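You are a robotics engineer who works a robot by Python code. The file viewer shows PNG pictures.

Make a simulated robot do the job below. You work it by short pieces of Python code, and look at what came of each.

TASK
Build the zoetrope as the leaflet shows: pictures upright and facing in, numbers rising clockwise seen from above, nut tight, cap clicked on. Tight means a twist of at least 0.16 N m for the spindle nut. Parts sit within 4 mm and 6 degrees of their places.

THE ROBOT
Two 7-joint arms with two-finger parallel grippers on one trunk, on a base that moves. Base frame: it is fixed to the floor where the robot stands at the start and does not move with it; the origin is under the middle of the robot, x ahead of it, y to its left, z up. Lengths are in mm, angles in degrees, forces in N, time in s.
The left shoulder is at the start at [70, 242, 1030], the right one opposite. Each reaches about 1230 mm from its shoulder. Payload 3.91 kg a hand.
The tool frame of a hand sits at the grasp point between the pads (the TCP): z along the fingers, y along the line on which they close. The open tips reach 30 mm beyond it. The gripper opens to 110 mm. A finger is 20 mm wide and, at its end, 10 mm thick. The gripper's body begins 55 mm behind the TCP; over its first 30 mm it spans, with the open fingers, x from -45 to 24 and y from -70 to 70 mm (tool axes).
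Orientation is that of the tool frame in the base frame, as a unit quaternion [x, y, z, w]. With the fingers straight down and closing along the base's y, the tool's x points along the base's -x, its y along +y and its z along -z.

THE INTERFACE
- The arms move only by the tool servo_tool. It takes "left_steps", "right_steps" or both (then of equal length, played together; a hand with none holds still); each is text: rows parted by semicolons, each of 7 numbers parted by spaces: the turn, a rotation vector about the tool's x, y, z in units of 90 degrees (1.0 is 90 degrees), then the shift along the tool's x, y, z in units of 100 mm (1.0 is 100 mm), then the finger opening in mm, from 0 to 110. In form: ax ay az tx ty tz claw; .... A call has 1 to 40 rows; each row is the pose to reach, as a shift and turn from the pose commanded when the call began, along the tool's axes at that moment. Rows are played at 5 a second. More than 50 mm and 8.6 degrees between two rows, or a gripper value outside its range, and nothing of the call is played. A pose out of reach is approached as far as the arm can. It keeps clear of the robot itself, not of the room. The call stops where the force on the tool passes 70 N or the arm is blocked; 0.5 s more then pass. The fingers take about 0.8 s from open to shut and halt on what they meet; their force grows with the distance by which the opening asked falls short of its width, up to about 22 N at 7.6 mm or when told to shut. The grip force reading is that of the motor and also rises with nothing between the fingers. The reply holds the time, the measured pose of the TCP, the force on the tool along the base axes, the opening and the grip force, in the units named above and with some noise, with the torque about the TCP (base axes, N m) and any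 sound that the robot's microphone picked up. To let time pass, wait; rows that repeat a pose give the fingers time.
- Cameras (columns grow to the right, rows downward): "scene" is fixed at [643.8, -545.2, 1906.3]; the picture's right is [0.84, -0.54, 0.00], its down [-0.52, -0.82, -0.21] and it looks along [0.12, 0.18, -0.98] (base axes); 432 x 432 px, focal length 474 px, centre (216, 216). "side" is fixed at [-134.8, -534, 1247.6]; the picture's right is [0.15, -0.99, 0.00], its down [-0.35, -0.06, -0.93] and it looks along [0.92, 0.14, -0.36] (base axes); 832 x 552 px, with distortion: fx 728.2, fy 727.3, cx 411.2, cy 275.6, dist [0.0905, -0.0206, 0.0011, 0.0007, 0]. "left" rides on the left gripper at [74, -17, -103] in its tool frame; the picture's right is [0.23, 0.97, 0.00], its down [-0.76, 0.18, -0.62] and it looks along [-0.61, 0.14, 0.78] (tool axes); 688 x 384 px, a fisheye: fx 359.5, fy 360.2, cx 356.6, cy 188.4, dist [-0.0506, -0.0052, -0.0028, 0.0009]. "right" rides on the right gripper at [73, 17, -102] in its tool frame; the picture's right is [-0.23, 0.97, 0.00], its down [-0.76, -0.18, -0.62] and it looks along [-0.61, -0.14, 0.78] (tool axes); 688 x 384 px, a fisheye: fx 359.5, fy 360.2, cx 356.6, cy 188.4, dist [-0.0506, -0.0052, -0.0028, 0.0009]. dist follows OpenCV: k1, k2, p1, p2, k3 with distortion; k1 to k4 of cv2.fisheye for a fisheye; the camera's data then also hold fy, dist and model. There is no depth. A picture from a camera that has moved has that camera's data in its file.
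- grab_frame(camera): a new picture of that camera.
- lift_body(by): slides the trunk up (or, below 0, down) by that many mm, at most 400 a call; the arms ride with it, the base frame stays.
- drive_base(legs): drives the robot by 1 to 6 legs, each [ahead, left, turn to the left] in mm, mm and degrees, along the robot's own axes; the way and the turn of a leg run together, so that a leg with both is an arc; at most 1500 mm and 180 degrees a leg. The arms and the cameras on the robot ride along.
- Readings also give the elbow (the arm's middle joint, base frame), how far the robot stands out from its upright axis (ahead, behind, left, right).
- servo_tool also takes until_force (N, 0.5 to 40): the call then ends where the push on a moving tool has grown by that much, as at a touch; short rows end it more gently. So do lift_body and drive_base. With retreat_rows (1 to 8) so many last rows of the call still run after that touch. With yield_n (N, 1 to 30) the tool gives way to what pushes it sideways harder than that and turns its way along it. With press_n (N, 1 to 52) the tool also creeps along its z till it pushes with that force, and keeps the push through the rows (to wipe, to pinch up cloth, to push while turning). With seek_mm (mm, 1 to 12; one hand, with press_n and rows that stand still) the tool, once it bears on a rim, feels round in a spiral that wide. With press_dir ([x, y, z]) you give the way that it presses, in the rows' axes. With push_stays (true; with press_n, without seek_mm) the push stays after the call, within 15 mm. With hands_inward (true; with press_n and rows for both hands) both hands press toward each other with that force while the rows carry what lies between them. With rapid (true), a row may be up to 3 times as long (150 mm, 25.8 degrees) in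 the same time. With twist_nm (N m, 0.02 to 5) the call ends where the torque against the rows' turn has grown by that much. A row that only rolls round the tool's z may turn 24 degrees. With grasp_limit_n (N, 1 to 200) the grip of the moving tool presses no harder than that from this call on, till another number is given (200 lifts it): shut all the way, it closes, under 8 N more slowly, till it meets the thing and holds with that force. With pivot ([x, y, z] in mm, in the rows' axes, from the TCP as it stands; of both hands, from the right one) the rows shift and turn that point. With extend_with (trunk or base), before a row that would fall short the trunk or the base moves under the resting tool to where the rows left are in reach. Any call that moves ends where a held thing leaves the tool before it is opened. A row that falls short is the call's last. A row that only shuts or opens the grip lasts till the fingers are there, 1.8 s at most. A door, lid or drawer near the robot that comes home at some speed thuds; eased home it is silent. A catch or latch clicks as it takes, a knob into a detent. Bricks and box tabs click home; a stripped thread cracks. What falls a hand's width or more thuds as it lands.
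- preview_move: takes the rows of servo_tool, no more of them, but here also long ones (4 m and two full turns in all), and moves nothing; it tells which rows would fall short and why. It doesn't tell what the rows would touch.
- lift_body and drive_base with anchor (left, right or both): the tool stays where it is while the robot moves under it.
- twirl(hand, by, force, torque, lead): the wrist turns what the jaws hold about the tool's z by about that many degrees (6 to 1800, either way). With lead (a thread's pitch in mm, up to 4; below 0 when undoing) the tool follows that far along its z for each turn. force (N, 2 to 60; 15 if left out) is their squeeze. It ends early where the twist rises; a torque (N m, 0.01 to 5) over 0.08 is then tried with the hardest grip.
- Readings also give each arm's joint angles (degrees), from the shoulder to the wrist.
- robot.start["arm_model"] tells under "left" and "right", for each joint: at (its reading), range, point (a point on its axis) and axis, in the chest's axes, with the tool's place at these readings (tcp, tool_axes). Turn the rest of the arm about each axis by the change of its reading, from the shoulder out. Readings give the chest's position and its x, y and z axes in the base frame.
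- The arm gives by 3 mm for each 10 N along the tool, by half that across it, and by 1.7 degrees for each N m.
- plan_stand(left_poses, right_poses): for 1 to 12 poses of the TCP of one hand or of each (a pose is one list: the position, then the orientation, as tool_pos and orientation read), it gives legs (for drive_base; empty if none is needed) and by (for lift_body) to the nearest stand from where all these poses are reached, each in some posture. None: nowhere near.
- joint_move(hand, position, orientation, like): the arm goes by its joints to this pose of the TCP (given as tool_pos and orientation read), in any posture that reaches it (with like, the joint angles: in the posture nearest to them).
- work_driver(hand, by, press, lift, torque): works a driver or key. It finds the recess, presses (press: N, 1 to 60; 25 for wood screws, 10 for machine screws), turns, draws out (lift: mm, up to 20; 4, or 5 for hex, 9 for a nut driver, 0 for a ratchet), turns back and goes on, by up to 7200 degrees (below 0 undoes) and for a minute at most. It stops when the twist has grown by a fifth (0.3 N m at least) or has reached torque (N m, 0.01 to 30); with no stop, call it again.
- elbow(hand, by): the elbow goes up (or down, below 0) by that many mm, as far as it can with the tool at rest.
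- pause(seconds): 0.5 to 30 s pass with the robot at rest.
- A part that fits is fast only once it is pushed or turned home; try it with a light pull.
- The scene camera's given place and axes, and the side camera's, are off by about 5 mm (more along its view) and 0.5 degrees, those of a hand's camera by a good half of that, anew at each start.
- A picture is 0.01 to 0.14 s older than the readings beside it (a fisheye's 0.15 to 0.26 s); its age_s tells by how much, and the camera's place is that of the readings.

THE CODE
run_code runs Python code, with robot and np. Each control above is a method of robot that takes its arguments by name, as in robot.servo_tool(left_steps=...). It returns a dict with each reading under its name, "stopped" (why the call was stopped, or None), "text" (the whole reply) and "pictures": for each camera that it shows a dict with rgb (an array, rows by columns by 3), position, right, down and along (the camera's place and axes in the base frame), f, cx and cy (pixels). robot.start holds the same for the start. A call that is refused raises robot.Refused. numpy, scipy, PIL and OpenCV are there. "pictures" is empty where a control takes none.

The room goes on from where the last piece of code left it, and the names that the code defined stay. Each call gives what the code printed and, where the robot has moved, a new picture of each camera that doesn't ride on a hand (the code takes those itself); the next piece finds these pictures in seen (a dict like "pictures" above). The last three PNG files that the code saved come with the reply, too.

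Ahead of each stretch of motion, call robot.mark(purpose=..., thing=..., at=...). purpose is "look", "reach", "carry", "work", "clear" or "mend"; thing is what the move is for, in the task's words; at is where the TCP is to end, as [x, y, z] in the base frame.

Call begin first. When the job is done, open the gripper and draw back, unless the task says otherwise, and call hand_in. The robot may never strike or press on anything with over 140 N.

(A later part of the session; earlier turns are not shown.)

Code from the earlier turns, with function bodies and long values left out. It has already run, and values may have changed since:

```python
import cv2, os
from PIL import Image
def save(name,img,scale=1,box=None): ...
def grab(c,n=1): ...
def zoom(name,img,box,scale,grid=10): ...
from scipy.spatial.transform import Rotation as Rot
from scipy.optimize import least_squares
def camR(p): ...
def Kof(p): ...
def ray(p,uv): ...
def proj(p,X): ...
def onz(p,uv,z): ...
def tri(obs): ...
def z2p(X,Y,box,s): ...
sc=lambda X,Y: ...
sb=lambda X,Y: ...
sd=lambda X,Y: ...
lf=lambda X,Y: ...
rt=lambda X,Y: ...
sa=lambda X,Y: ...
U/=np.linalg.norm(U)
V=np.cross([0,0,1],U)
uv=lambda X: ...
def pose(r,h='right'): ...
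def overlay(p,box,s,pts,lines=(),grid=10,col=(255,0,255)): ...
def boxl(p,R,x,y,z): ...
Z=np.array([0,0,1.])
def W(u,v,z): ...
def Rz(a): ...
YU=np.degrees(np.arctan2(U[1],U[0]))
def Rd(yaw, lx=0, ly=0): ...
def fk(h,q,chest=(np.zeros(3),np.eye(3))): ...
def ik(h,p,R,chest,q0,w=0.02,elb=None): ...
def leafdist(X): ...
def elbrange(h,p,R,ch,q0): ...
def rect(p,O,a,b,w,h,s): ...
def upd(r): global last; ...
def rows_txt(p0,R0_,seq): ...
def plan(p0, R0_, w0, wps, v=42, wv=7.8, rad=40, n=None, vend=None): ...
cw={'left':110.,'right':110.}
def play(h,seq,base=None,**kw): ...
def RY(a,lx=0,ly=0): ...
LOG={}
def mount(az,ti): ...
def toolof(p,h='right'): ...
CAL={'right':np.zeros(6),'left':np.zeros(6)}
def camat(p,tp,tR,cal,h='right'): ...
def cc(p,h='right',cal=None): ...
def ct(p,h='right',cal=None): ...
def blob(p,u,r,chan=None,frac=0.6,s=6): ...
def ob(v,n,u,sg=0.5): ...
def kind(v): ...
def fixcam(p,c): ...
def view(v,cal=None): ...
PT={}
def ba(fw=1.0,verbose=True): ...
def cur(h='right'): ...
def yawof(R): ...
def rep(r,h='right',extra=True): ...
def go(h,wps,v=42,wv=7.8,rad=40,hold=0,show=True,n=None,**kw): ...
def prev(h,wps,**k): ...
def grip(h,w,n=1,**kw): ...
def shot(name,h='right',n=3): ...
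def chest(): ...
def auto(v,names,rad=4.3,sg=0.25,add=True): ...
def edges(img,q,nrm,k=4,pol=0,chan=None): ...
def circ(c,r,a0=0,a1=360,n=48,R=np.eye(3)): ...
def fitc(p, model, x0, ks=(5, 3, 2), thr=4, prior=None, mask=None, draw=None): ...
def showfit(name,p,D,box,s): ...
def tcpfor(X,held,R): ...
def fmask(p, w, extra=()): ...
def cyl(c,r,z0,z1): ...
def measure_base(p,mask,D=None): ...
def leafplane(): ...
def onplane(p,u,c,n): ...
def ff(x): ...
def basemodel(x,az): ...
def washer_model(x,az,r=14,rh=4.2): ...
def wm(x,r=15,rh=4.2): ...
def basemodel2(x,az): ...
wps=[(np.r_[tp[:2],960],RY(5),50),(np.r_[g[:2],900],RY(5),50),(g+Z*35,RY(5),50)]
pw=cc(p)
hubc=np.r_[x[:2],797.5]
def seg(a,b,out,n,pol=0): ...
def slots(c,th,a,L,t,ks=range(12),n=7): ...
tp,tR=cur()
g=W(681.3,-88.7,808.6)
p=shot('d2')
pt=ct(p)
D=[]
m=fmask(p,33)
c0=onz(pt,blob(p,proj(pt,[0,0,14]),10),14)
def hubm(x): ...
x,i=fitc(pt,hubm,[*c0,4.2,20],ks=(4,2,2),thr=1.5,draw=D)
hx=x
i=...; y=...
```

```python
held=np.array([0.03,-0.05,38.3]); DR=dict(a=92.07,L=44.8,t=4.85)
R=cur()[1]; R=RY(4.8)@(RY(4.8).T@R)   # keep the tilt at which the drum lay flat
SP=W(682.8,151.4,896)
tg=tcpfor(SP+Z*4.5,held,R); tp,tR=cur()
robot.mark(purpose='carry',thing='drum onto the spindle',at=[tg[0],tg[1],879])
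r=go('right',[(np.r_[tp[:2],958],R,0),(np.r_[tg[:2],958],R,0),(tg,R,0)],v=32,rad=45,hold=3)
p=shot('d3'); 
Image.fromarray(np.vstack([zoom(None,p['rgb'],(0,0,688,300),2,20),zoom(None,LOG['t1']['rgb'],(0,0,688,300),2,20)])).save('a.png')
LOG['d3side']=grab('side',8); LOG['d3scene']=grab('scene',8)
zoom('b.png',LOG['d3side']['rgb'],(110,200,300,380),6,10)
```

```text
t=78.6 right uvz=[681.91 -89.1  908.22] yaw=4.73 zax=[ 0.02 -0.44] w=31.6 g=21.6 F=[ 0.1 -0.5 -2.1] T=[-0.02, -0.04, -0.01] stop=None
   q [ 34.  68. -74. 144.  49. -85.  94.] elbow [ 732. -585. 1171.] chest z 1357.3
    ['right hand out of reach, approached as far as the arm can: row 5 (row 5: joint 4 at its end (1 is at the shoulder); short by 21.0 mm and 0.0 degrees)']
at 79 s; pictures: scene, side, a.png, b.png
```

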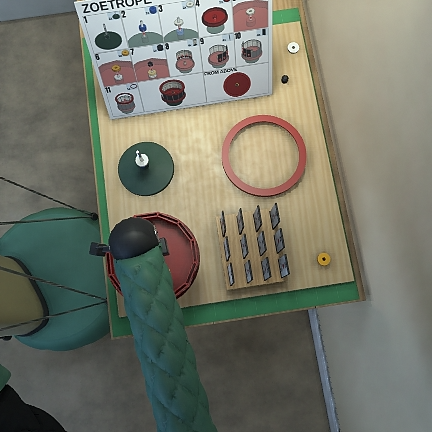

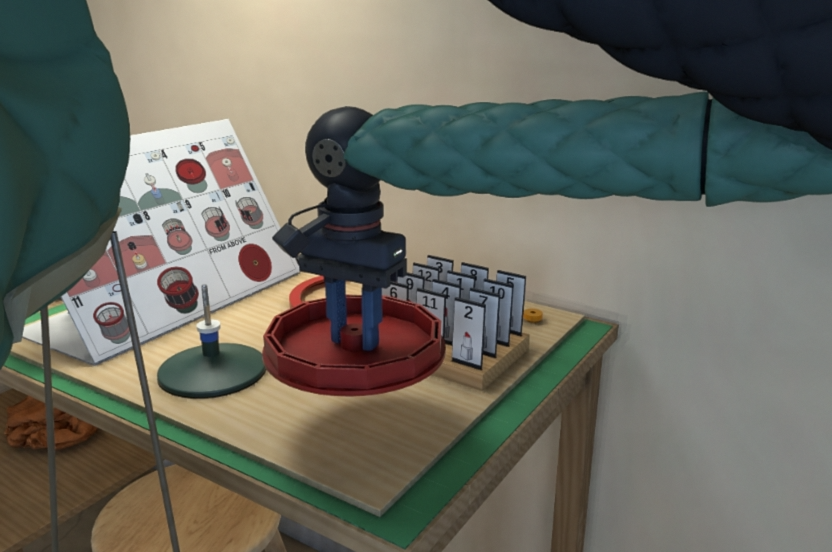

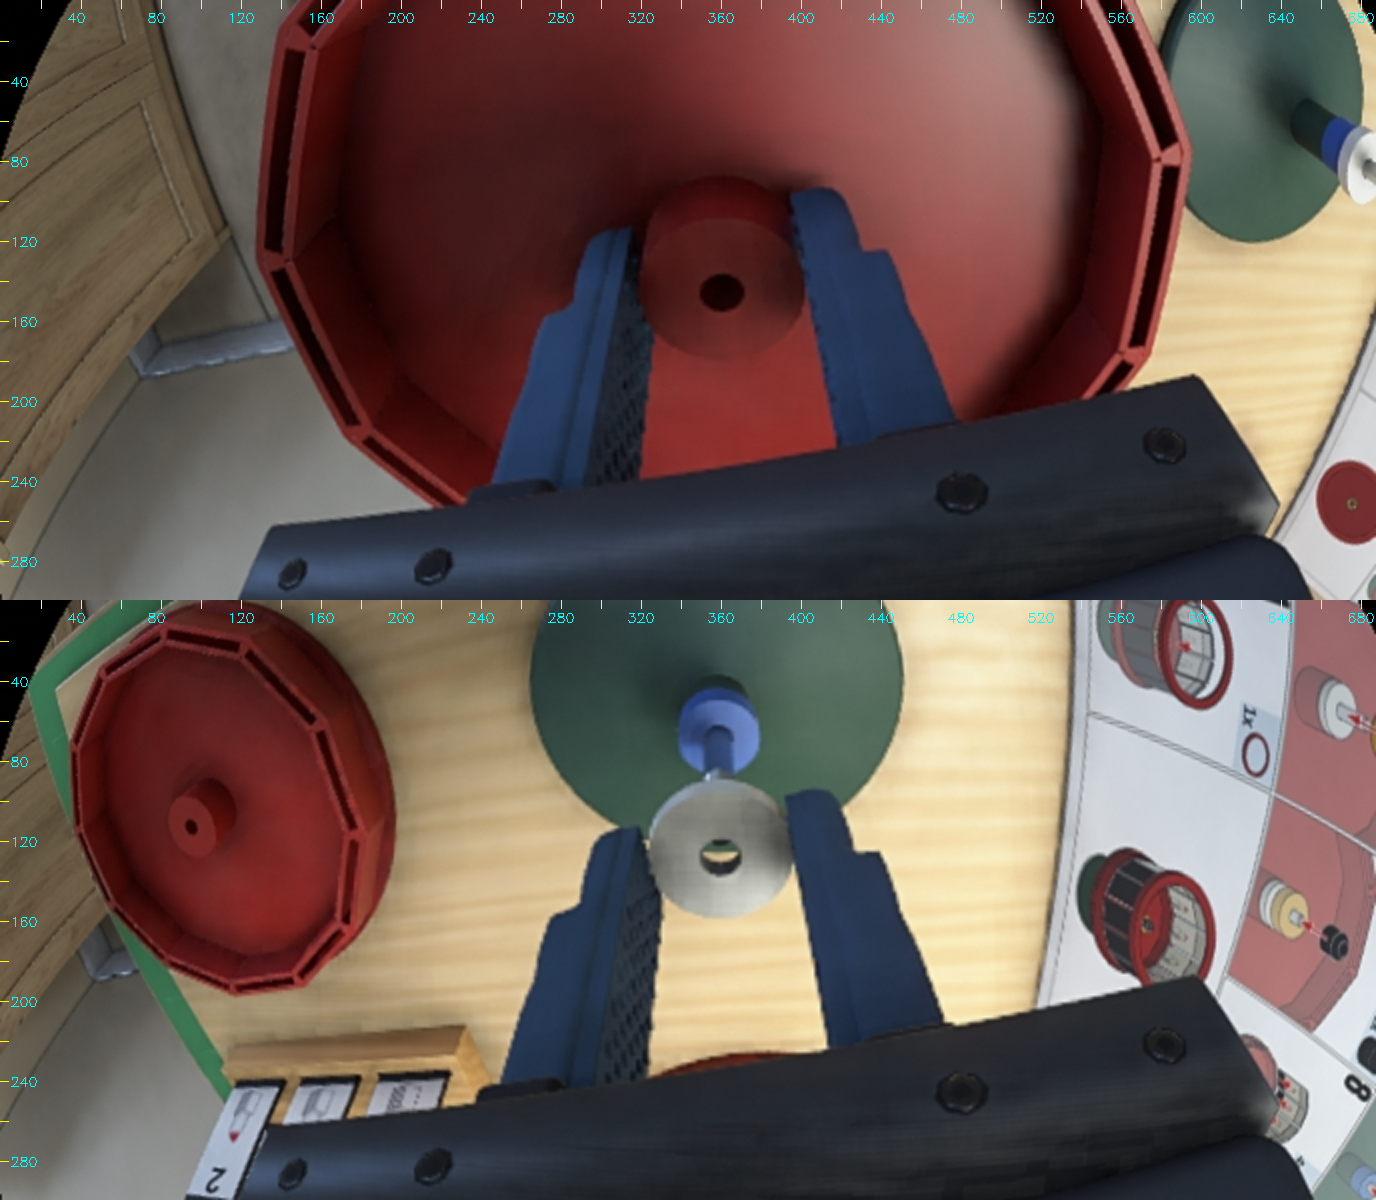

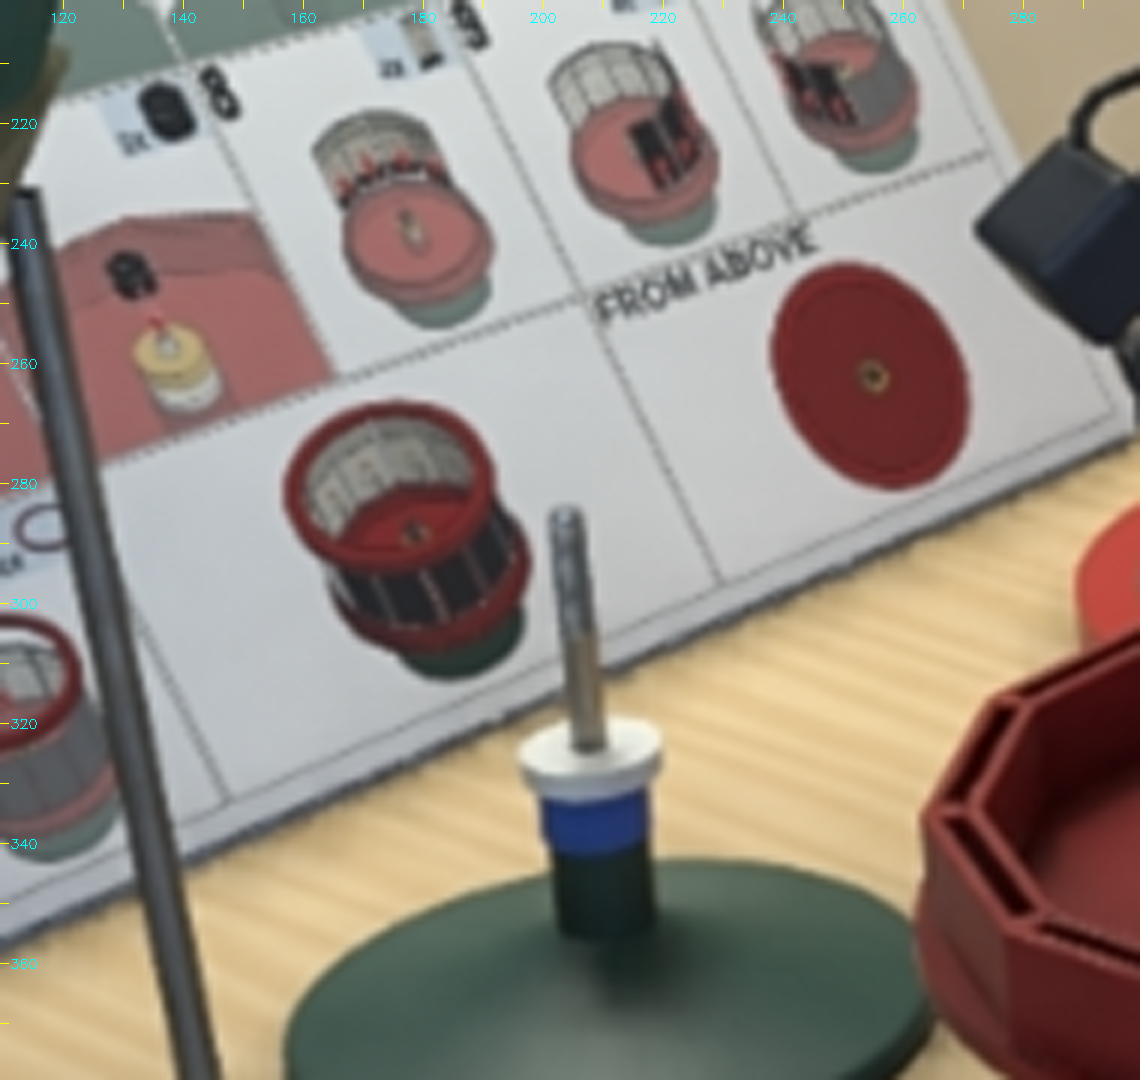

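```python
def go(h,wps,v=42,wv=7.8,rad=40,hold=0,show=True,n=None,**kw):
    b=cur(h)
    seq=plan(*b,cw[h],wps,v,wv,rad,n); seq+= [seq[-1]]*hold
    t=robot.preview_move(**{h+'_steps':rows_txt(*b,seq[:40])})['text']
    if 'every row is in reach' not in t: raise RuntimeError(t)
    r=play(h,seq,base=b,**kw)
    if show: rep(r,h,show is True)
    return r
r=go('right',[(W(712,0,958),R,0),(np.r_[tg[:2],958],R,0),(tg,R,0)],v=32,rad=45,hold=3)
p=shot('d3'); 
Image.fromarray(np.vstack([zoom(None,p['rgb'],(0,0,688,384),2,20),zoom(None,LOG['t1']['rgb'],(0,0,688,384),2,20)])).save('a.png')
LOG['d3side']=grab('side',8); LOG['d3scene']=grab('scene',8)
zoom('b.png',LOG['d3side']['rgb'],(110,200,300,380),5,10)
```

```text
t=82.2 right uvz=[682.81 152.34 938.9 ] yaw=4.74 zax=[ 0.14 -0.09] w=31.6 g=22.3 F=[-0.4 -0.3 -2.1] T=[-0.05, -0.03, -0.02] stop=None
   q [  46.   36.  -75.  132.   54. -103.  106.] elbow [ 827. -324. 1043.] chest z 1354.4
at 82 s; pictures: scene, side, a.png, b.png
```

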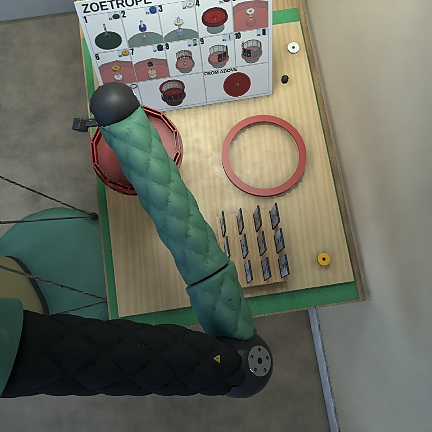

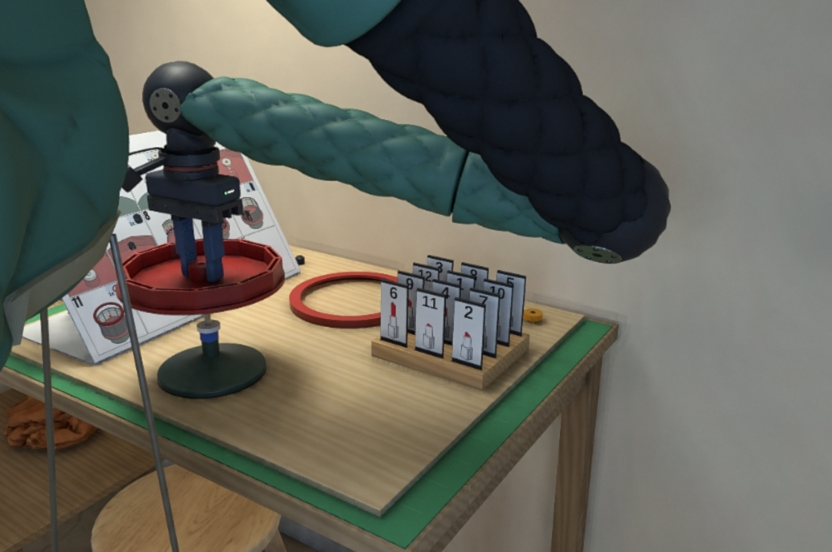

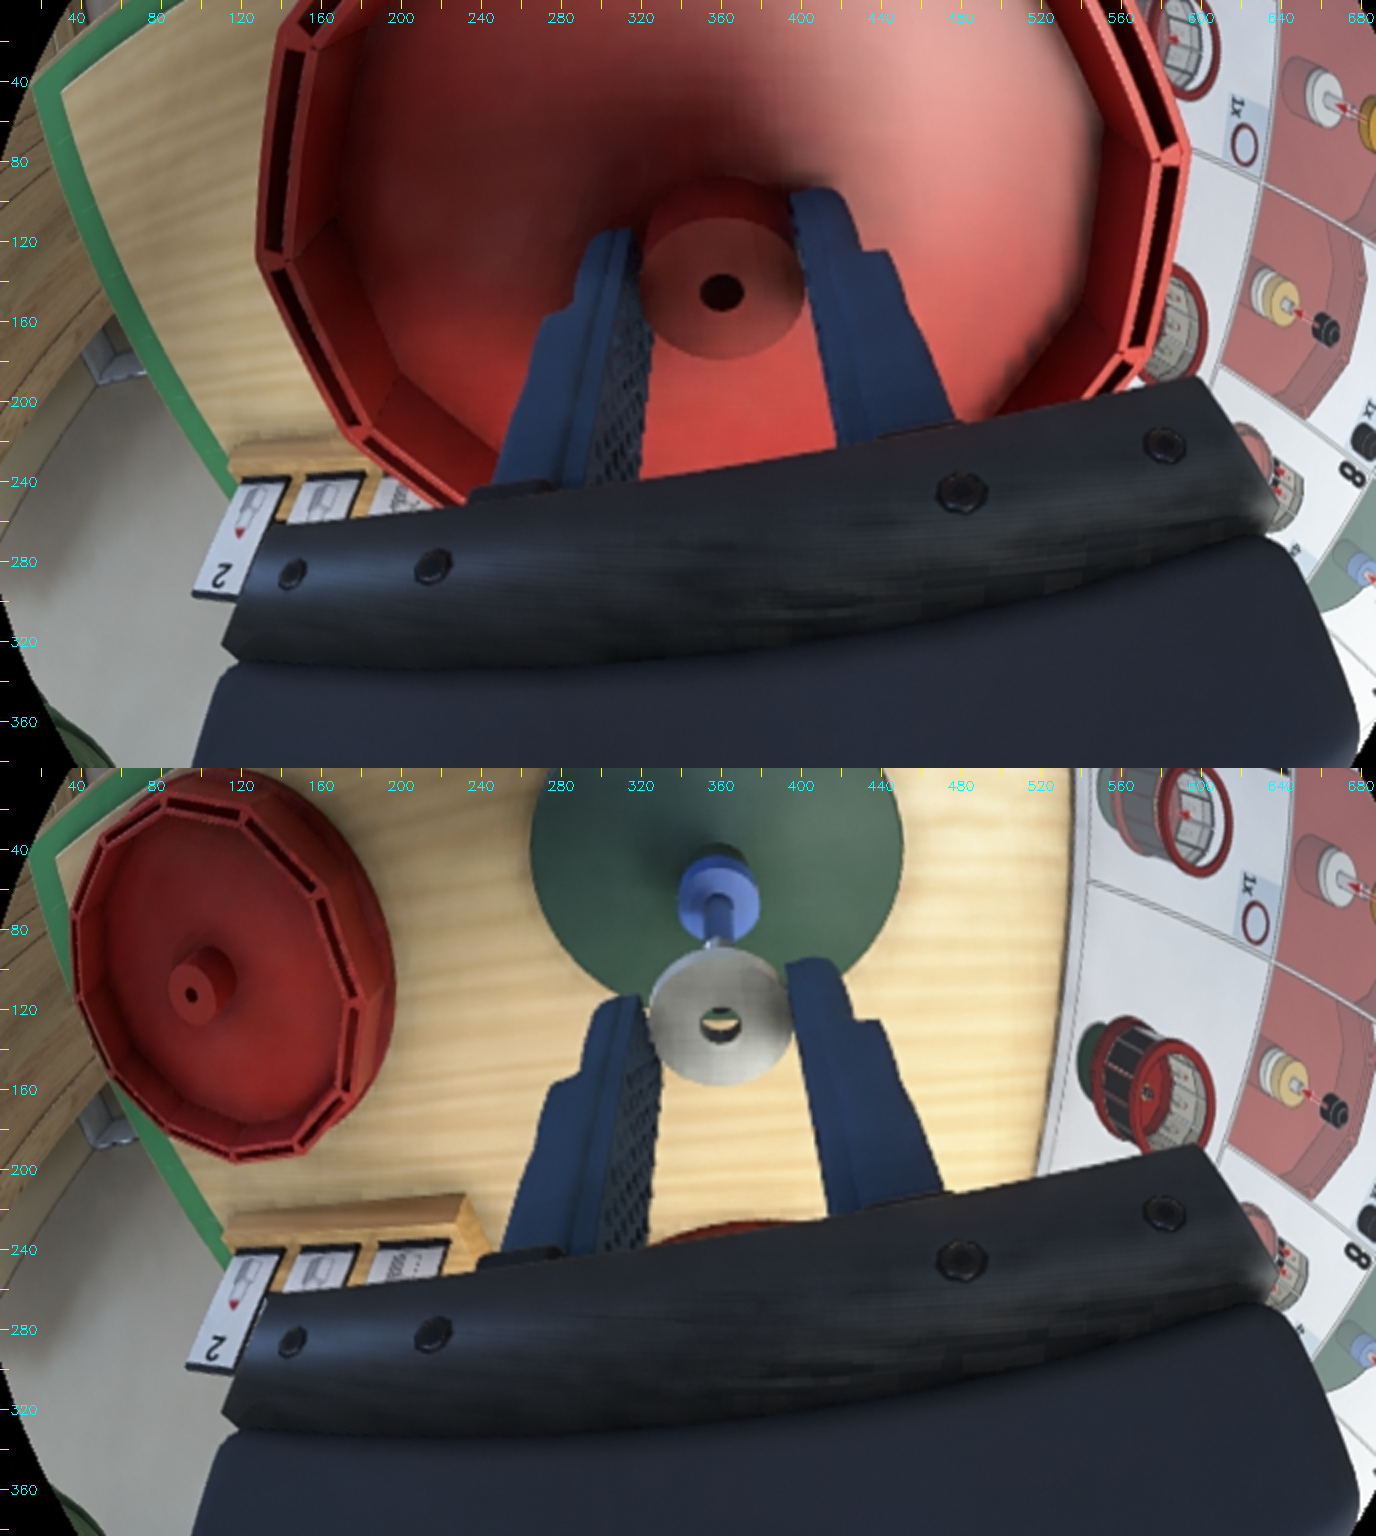

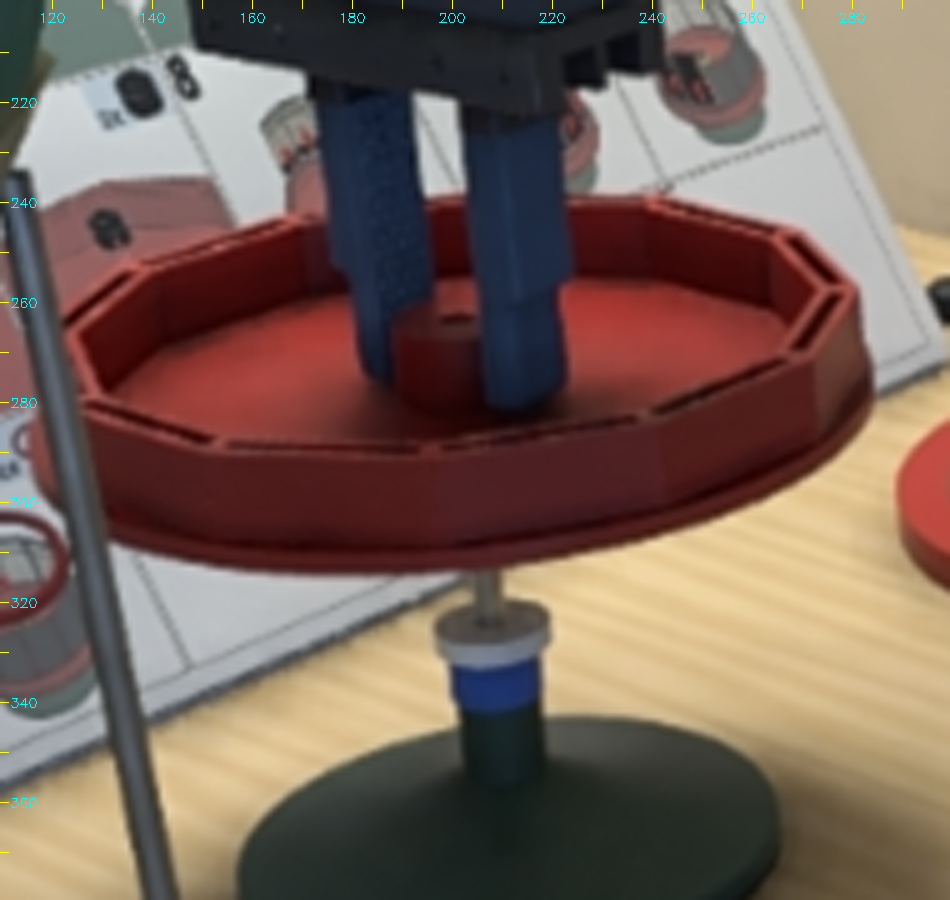

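```python
def relpose(a,b,regions,maskb,win=11):
    A=cc(a); B=cc(b); ga=cv2.cvtColor(a['rgb'],cv2.COLOR_RGB2GRAY); gb=cv2.cvtColor(b['rgb'],cv2.COLOR_RGB2GRAY)
    def nz(g):
        g=g.astype(np.float32); mu=cv2.GaussianBlur(g,(0,0),6); sd=np.sqrt(cv2.GaussianBlur((g-mu)**2,(0,0),6))+6
        return np.clip(128+50*(g-mu)/sd,0,255).astype(np.uint8)
    ma=cv2.erode(fmask(a,a['w']),np.ones((13,13),np.uint8)); mb=cv2.erode(maskb,np.ones((13,13),np.uint8))
    F=[];X=[]
    for (x0,y0,x1,y1),pl,n in regions:
        m=np.zeros_like(ga); m[y0:y1,x0:x1]=1
        f=cv2.goodFeaturesToTrack(ga,n,0.05,5,mask=m*ma).reshape(-1,2); F.append(f); X.append(onplane(A,f,*pl))
    f=np.vstack(F).astype(np.float32); X=np.vstack(X); g0=proj(B,X).astype(np.float32)
    g1,stt,err=cv2.calcOpticalFlowPyrLK(nz(ga),nz(gb),f,g0.copy(),winSize=(win,win),maxLevel=0,flags=cv2.OPTFLOW_USE_INITIAL_FLOW)
    k=(stt.ravel()==1)&(np.linalg.norm(g1-g0,axis=1)<5)&(g1[:,1]>5)&(g1[:,0]<682)&(mb[g1[:,1].astype(int).clip(0,383),g1[:,0].astype(int).clip(0,687)]>0)
    tp,tR=toolof(b)
    def ff(x):
        q=camat(b,tp+x[:3],Rot.from_rotvec(x[3:],degrees=True).as_matrix()@tR,CAL['right'])
        return np.r_[(proj(q,X[k])-g1[k]).ravel(),x[3:]/0.15*0.2,x[:3]/1.5*0.2]
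    s=least_squares(ff,np.zeros(6),loss='cauchy',f_scale=0.3)
    print('n',k.sum(),'left',(g1[k][:,0]<340).sum(),'res',np.median(np.abs(s.fun)),'corr',uv(s.x[:3]),s.x[3:],'sd',np.sqrt(np.diag(np.linalg.inv(s.jac.T@s.jac)))*0.25)
    return tp+s.x[:3],Rot.from_rotvec(s.x[3:],degrees=True).as_matrix()@tR
p=LOG['d3']
x,i=fitc(ct(p),hubm,hx,ks=(2,2),thr=1.5); print('hub',x,i); held=np.array([x[0],x[1],38.3])
mb=fmask(p,32,[cyl([0,0],98,11,38)])
mb[:,:]|=0
regs=[((580,5,686,290),leafplane(),90),((92,236,200,305),(W(849,0,0),U),25),((22,38,34,52),(Z*770,Z),1)]
def handmask(p,extra=()):
    pt=ct(p); m=np.ones(p['rgb'].shape[:2],np.uint8)
    cv2.fillPoly(m,[np.array([[96,384],[118,330],[110,322],[135,262],[300,241],[450,213],[598,186],[640,252],[634,268],[660,300],[680,384]])],0)
    for e in extra: cv2.fillConvexPoly(m,cv2.convexHull(proj(pt,e).round().astype(np.int32)),0)
    return m
_f=fmask
fmask=lambda p,w,extra=():handmask(p,list(extra)+[np.array([[x,sg*(w/2+y),z] for x in(-12,12) for y,z in((-2,32),(13,32),(18,2),(18,-55),(-2,-55))]) for sg in(-1,1)])
mb=fmask(p,32,[cyl([0,0],100,11,38)])
tp2,tR2=relpose(LOG['t1'],p,regs,mb); print('drum hole in t1 frame',uv(tp2+tR2@held),'aim (682.55,149.95)')
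a=LOG['s4']; tp2b,tR2b=relpose(a,p,regs,mb); print('in s4 frame',uv(tp2b+tR2b@held),'aim (682.8,151.3)')
```

```text
hub [ 0.   -0.08 13.24  4.18 19.96] (185, 192, 0.14)
n 57 left 16 res 0.05459641713626695 corr [-0.13 -1.02 -0.79] [0.06 0.12 0.03] sd [0.09 0.13 0.09 0.02 0.04 0.02]
drum hole in t1 frame [682.69 151.17 899.81] aim (682.55,149.95)
n 49 left 15 res 0.06249551235021045 corr [-0.07  0.36  0.38] [0.13 0.09 0.05] sd [0.1  0.15 0.1  0.03 0.05 0.02]
in s4 frame [682.75 152.6  900.98] aim (682.8,151.3)
at 82 s; pictures: none, as the robot has not moved
```

```python
tp,tR=cur(); off=W(-0.1,-1.25,0)
r=go('right',[(tp+off-Z*0.5,tR,0),(tp+off-Z*10,tR,0),(tp+off-U*0.7-Z*34,tR,0),(tp+off-U*0.9-Z*65,tR,0)],v=4,rad=0.5,until_force=10,yield_n=3,hold=1)
p=shot('d4'); tp2,tR2=relpose(LOG['t1'],p,regs,mb); print('drum hole in t1 frame',uv(tp2+tR2@held))
zoom('a.png',p['rgb'],(120,0,620,260),2.5)
```

```text
t=86.4 right uvz=[683.12 151.35 880.93] yaw=4.71 zax=[-0.21  0.  ] w=31.6 g=22.2 F=[-0.2 -0.1 -0.2] T=[-0.03, 0.04, 0.01] stop=stopped in row 19 (right hand): the force on the tool changed by as much as was asked; the commanded pose now lies on the row's line, as far along as the tool got
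   q [ 42.  36. -77. 128.  49. -98. 103.] elbow [ 808. -332. 1025.] chest z 1354.2
    ["stopped in row 19 (right hand): the force on the tool changed by as much as was asked; the commanded pose now lies on the row's line, as far along as the tool got"]
n 30 left 9 res 0.15545682666842708 corr [-0.61 -1.22 -2.4 ] [-0.16 -0.04  0.07] sd [0.17 0.28 0.24 0.05 0.09 0.04]
drum hole in t1 frame [682.44 149.95 840.23]
at 87 s; pictures: scene, side, a.png
```

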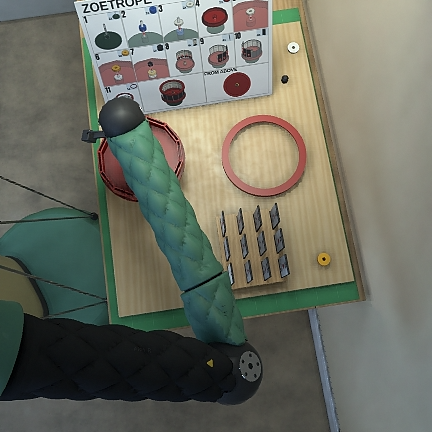

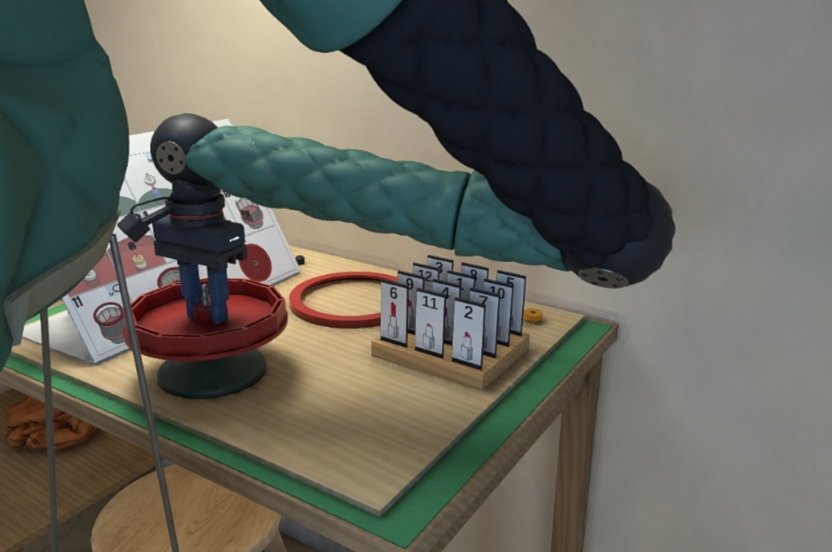

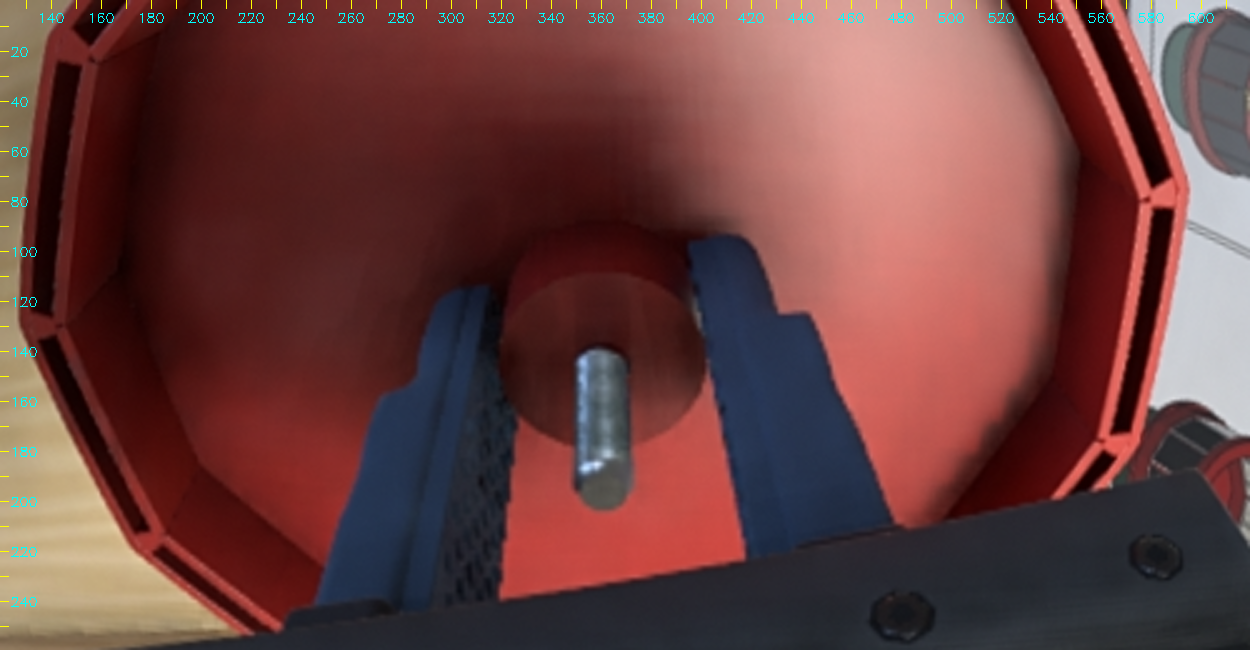

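```python
b1v=view('b1'); sv=view('s')
print('table back edge',[uv(onz(b1v,z2p(*q,(260,0),5),760.5)) for q in [(275,818),(800,785),(1390,700)]])
zoom('a.png',LOG['b1']['rgb'],(30,10,330,130),4.5,10)
zoom('b.png',LOG['s']['rgb'],(140,40,490,125),4,10)
for elb in (1050,1150):
  for ly in (0,-6):
    q,e,pts=ik('right',W(1106,424,802),RY(90,0,ly),chest(),np.array([60,0,-60,40,45,-85,-30.]),w=0.005,elb=elb)
    def ld(X):
        u,v,z=uv(X); a=np.array([300,773.]); d=np.array([0.4816,0.8764]); s=np.clip((np.array([v,z])-a)@d,0,305)
        return np.hypot(np.linalg.norm(np.array([v,z])-a-s*d),max(0,u-1029))
    print(np.round(q),round(e,1),np.round(uv(pts[3])),np.round(uv(pts[5])),round(min(ld(pts[5]+(pts[3]-pts[5])*s) for s in np.linspace(0,1,60))))
```

```text
table back edge [array([1157.9 , -251.35,  760.5 ]), array([1165.15, -142.64,  760.5 ]), array([1158.39,   -8.07,  760.5 ])]
[ 54.  -1. -49.  43.  37. -87. -34.] 0.0 [ 808.   26. 1050.] [1106.  424.  992.] 58
[ 54.   3. -54.  48.  46. -81. -32.] 0.0 [ 823.   -4. 1050.] [1106.  404.  991.] 70
[ 69.   4. -91.  43.  77. -73. -25.] 0.0 [ 873.   10. 1150.] [1106.  424.  992.] 67
[ 69.   7. -92.  48.  80. -67. -25.] 0.0 [ 883.  -15. 1150.] [1106.  404.  991.] 75
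at 87 s; pictures: a.png, b.png
```

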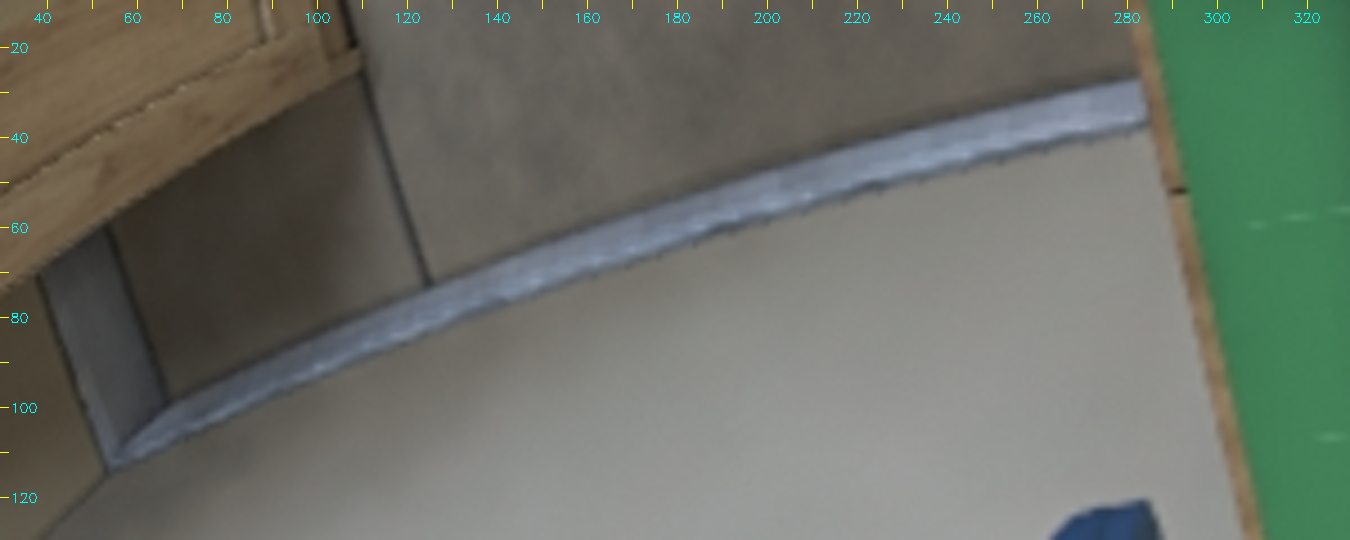

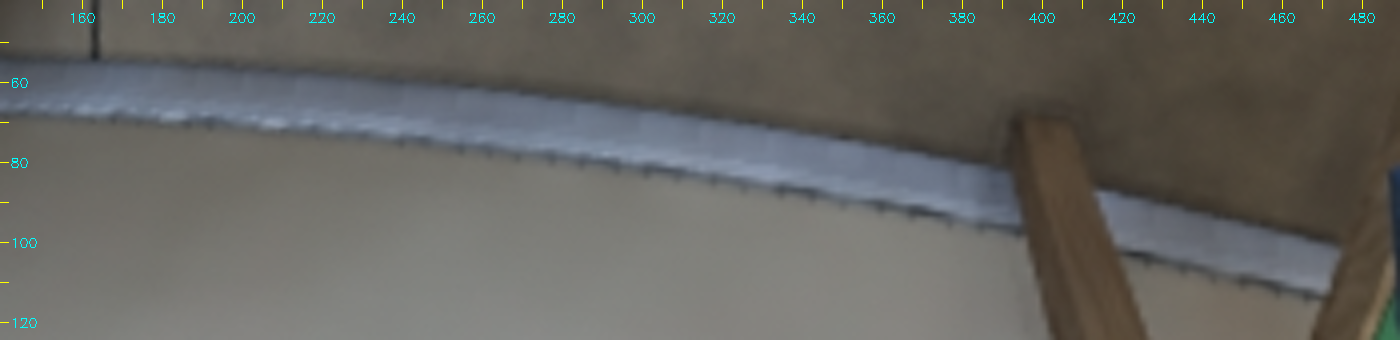

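```python
for z in (60,80,100,120):
    print(z,[round(uv(onz(b1v,q,z))[0]) for q in [(284,37.5),(200,57.5),(140,77.5)]],[round(uv(onz(sv,q,z))[0]) for q in [(180,69.8),(300,82),(465,113)]])
print('floor edge',[round(uv(onz(b1v,q,0))[0]) for q in [(282,27),(200,46),(125,73)]],[round(uv(onz(sv,q,0))[0]) for q in [(163,54.5),(300,65.5),(465,98.5)]])
print([np.round(uv(onz(sv,q,0))) for q in [(163,54.5),(300,65.5),(465,98.5)]])
```

```text
60 [1178, 1175, 1175] [1180, 1182, 1185]
80 [1173, 1170, 1170] [1172, 1174, 1176]
100 [1169, 1166, 1166] [1164, 1166, 1168]
120 [1164, 1162, 1162] [1155, 1157, 1160]
floor edge [1156, 1149, 1150] [1148, 1148, 1155]
[array([ 1148., -1057.,     0.]), array([1148., -542.,    0.]), array([1155.,   40.,    0.])]
at 87 s; pictures: none, as the robot has not moved
```

```python
tp,tR=cur()
robot.mark(purpose='clear',thing='drum',at=list(tp+Z*70))
r=grip('right',52)
R2=RY(90,0,-6)
robot.mark(purpose='reach',thing='second white washer',at=list(W(1101,423,802)))
r=go('right',[(np.r_[tp[:2],962],RY(5),52),(W(1040,230,950),R2,64),(W(1098,330,915),R2,64),(W(1099,385,872),R2,64)],rad=40,hold=2)
p=shot('w2a'); zoom('a.png',p['rgb'],(0,0,688,384),2,20)
zoom('b.png',grab('side',4)['rgb'],(200,60,420,320),4,10)
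```

```text
t=87.1 right uvz=[682.58 150.55 879.83] yaw=4.74 zax=[ 0.08 -0.14] w=52.6 g=0.0 F=[ 0.7 -0.4  0.3] T=[-0.02, 0.02, 0.01] stop=None
t=91.6 right uvz=[1100.32  386.31  870.57] yaw=89.97 zax=[-0.13  5.96] w=63.4 g=0.1 F=[0.6 0.5 0.2] T=[0.01, -0.01, 0.0] stop=None
   q [ 66.  15. -80.  62.  70. -76. -20.] elbow [ 890.  -92. 1148.] chest z 1353.8
at 92 s; pictures: scene, side, a.png, b.png
```

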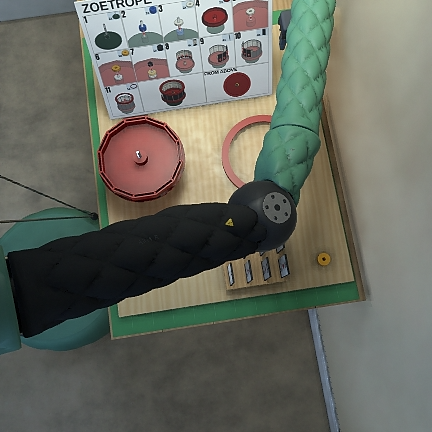

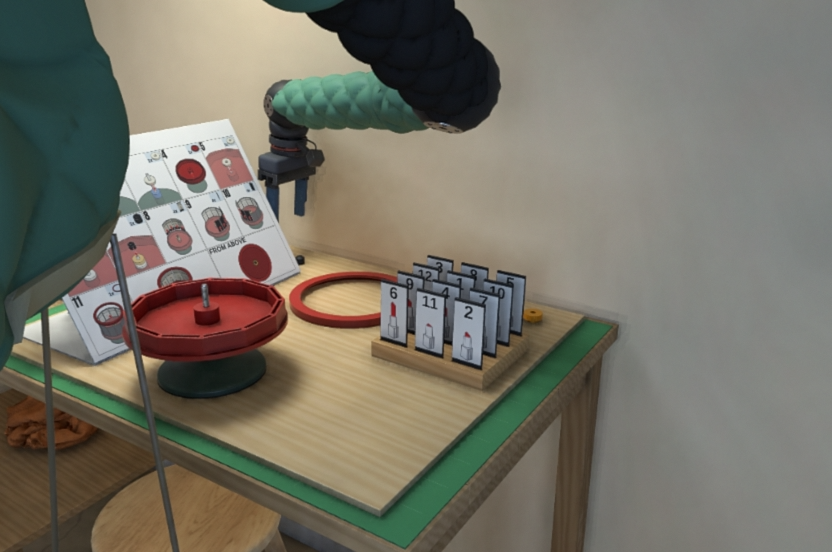

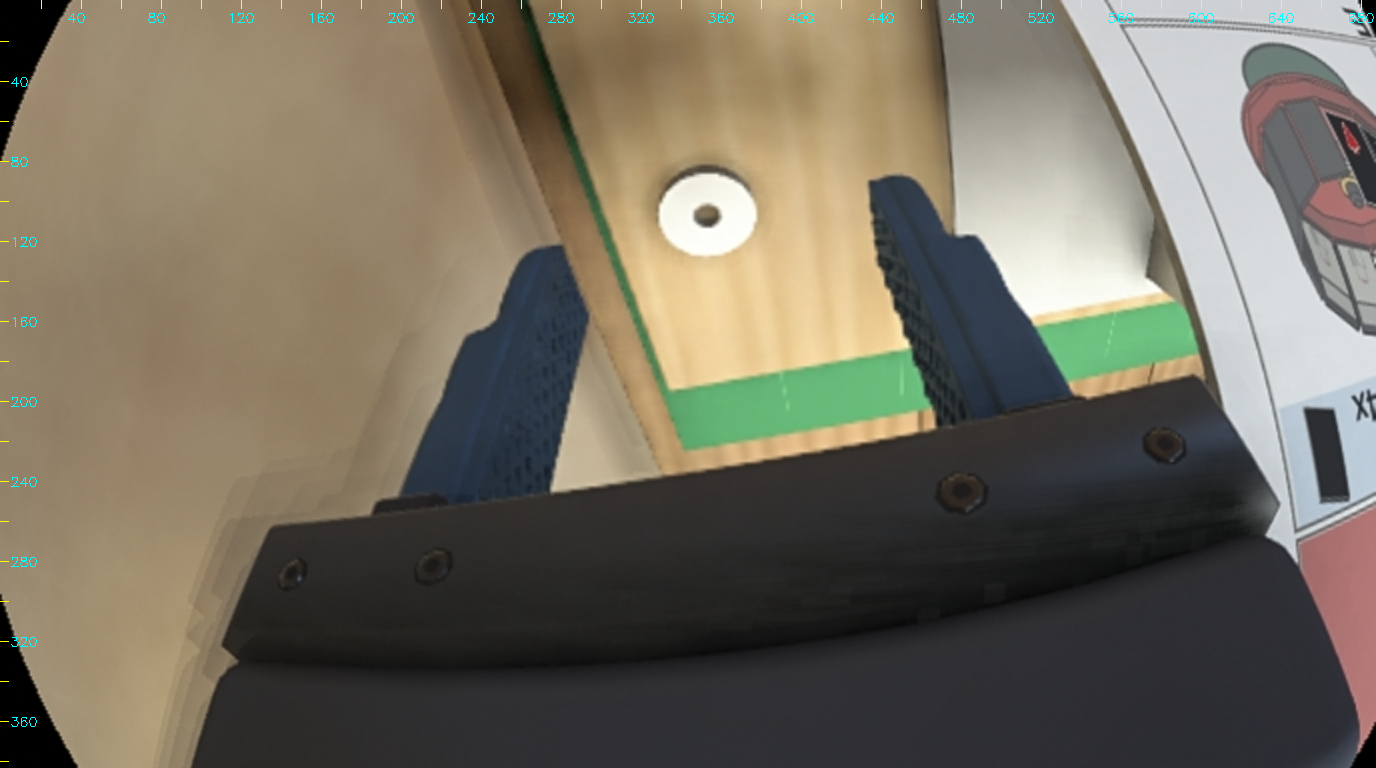

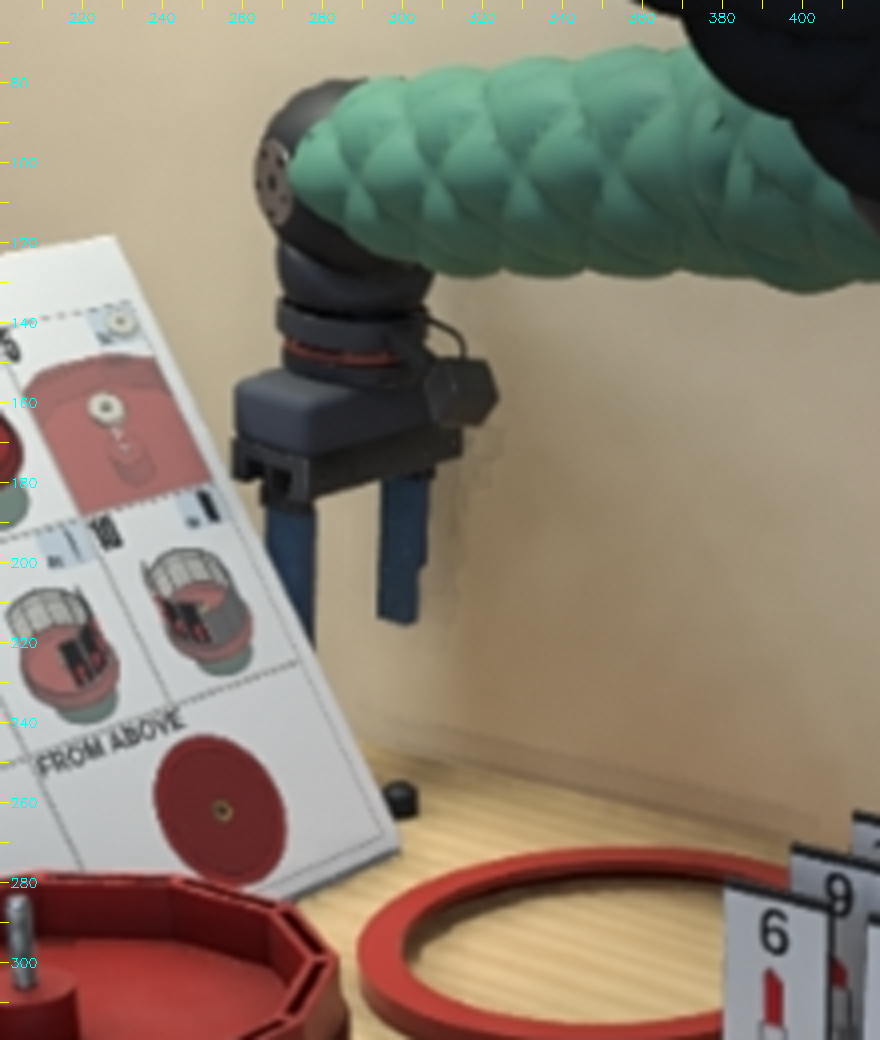

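```python
p=LOG['w2a']; pw=cc(p); D=[]
c0=onz(pw,(353.3,107),777)
x,i=fitc(pw,lambda x:washer_model(x,YU+90),c0,ks=(4,2,2),draw=D,prior=lambda y:[(y[2]-777.3)*0.5]); print('washer',uv(x),i)
print('leaflet base edge',uv(onz(pw,(472,60),772)),'table edge',uv(onz(pw,(256,60),760.5)),uv(onz(pw,(320,210),760.5)),'board',uv(onz(pw,(334,194),771)))
print('leaflet edge',[np.round(uv(onplane(pw,q,*leafplane())[0])) for q in[(534,10),(575,95),(604,185)]])
w2=x; u_,v_,_=uv(x)
g=W(1101,v_-3.1+1.5,797)
r=go('right',[(g+Z*40-V*5,R2,64),(g+Z*14,R2,64)],v=22,rad=20)
r=go('right',[(g,R2,64)],v=4,until_force=4)
p=shot('w2b'); zoom('a.png',p['rgb'],(0,0,688,384),2,20)
```

```text
washer [1107.34  411.6   789.11] (144, 144, 0.17)
leaflet base edge [1031.2   403.16  772.  ] table edge [1161.28  377.66  760.5 ] [1161.41  520.17  760.5 ] board [1141.66  494.27  771.  ]
leaflet edge [array([1029.,  344.,  853.]), array([1029.,  362.,  884.]), array([1030.,  375.,  909.])]
t=93.1 right uvz=[1098.88  410.89  811.78] yaw=89.97 zax=[-0.09  6.03] w=63.4 g=0.0 F=[ 0.2 -0.4 -0.5] T=[-0.01, -0.03, 0.0] stop=None
   q [ 64.  10. -80.  53.  69. -73. -24.] elbow [ 870.  -53. 1123.] chest z 1353.8
t=94.8 right uvz=[1101.76  410.    802.91] yaw=89.88 zax=[-0.05  6.05] w=63.4 g=0.0 F=[-0.5  0.1 -0.2] T=[-0.02, -0.01, -0.05] stop=stopped in row 6 (right hand): the force on the tool changed by as much as was asked; the commanded pose now lies on the row's line, as far along as the tool got
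   q [ 63.  10. -80.  52.  68. -72. -24.] elbow [ 866.  -46. 1118.] chest z 1353.7
    ["stopped in row 6 (right hand): the force on the tool changed by as much as was asked; the commanded pose now lies on the row's line, as far along as the tool got"]
at 95 s; pictures: scene, side, a.png
```

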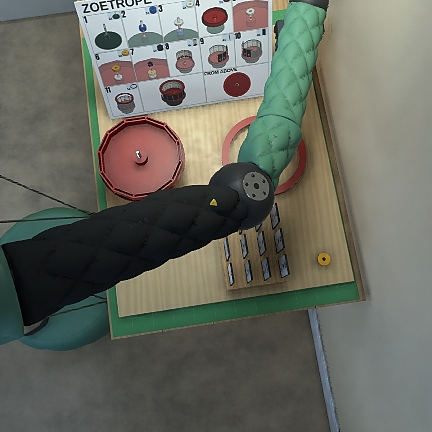

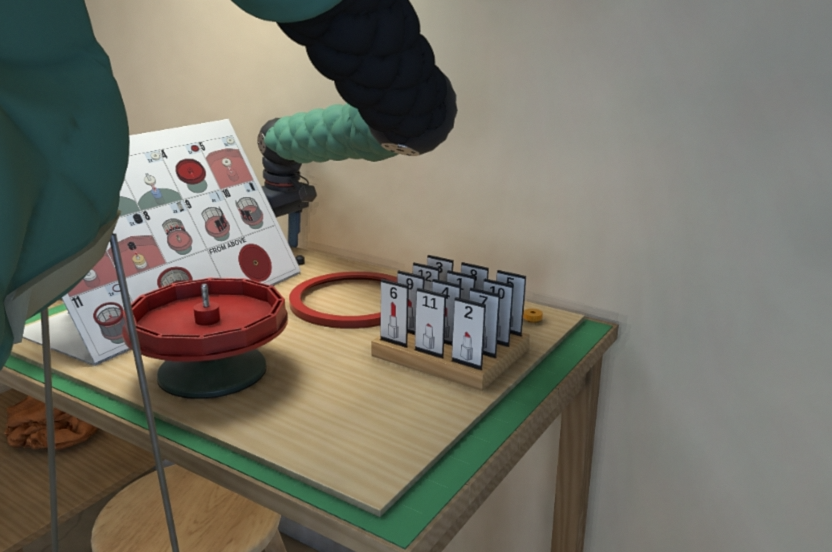

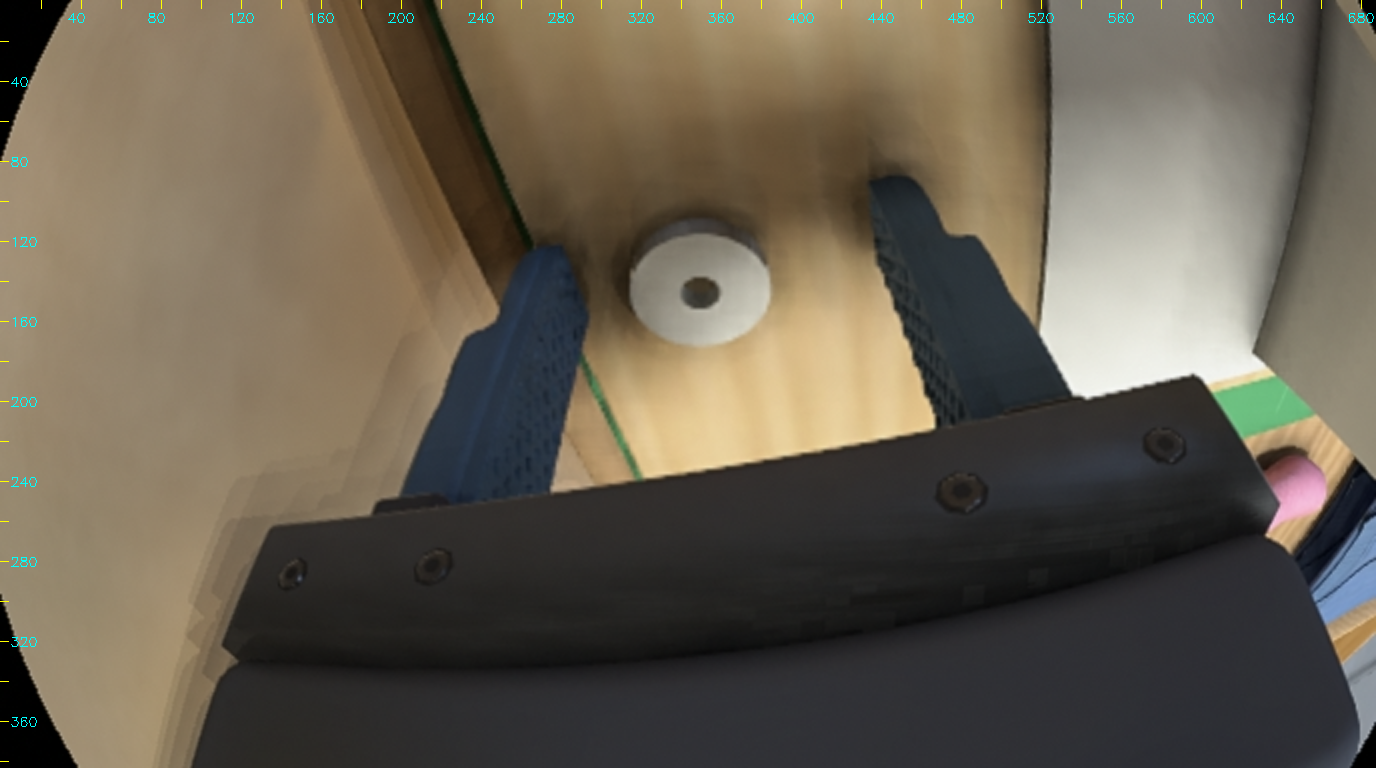

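```python
p=LOG['w2b']; pw=cc(p); D=[]
c0=onz(pw,(350,145.5),777.5)
x,i=fitc(pw,lambda x:washer_model(x,YU+90,x[3],x[4]),[*c0,15,4.2],ks=(4,2,2),draw=D,prior=lambda y:[(y[2]-777.5)*20]); print('washer',uv(x[:3]),x[3:],i)
tp,tR=toolof(p); print('in tool',tR.T@(x[:3]-tp))
a=showfit(None,p,D,(300,95,400,190),7)
p=LOG['w2a']; pw=cc(p); D=[]; c0=onz(pw,(353.3,107),777)
x2,i=fitc(pw,lambda x:washer_model(x,YU+90,x[3],x[4]),[*c0,15,4.2],ks=(4,2,2),draw=D,prior=lambda y:[(y[2]-777.5)*20]); print('washer',uv(x2[:3]),x2[3:],i)
Image.fromarray(np.hstack([a,showfit(None,p,D,(303,60,403,155),7)])).save('a.png')
```

```text
washer [1107.94  419.77  777.5 ] [14.99  4.16] (144, 144, 0.11)
in tool [-7.04 -6.19 26.29]
washer [1108.79  418.6   777.5 ] [14.95  4.06] (144, 144, 0.1)
at 95 s; pictures: a.png
```

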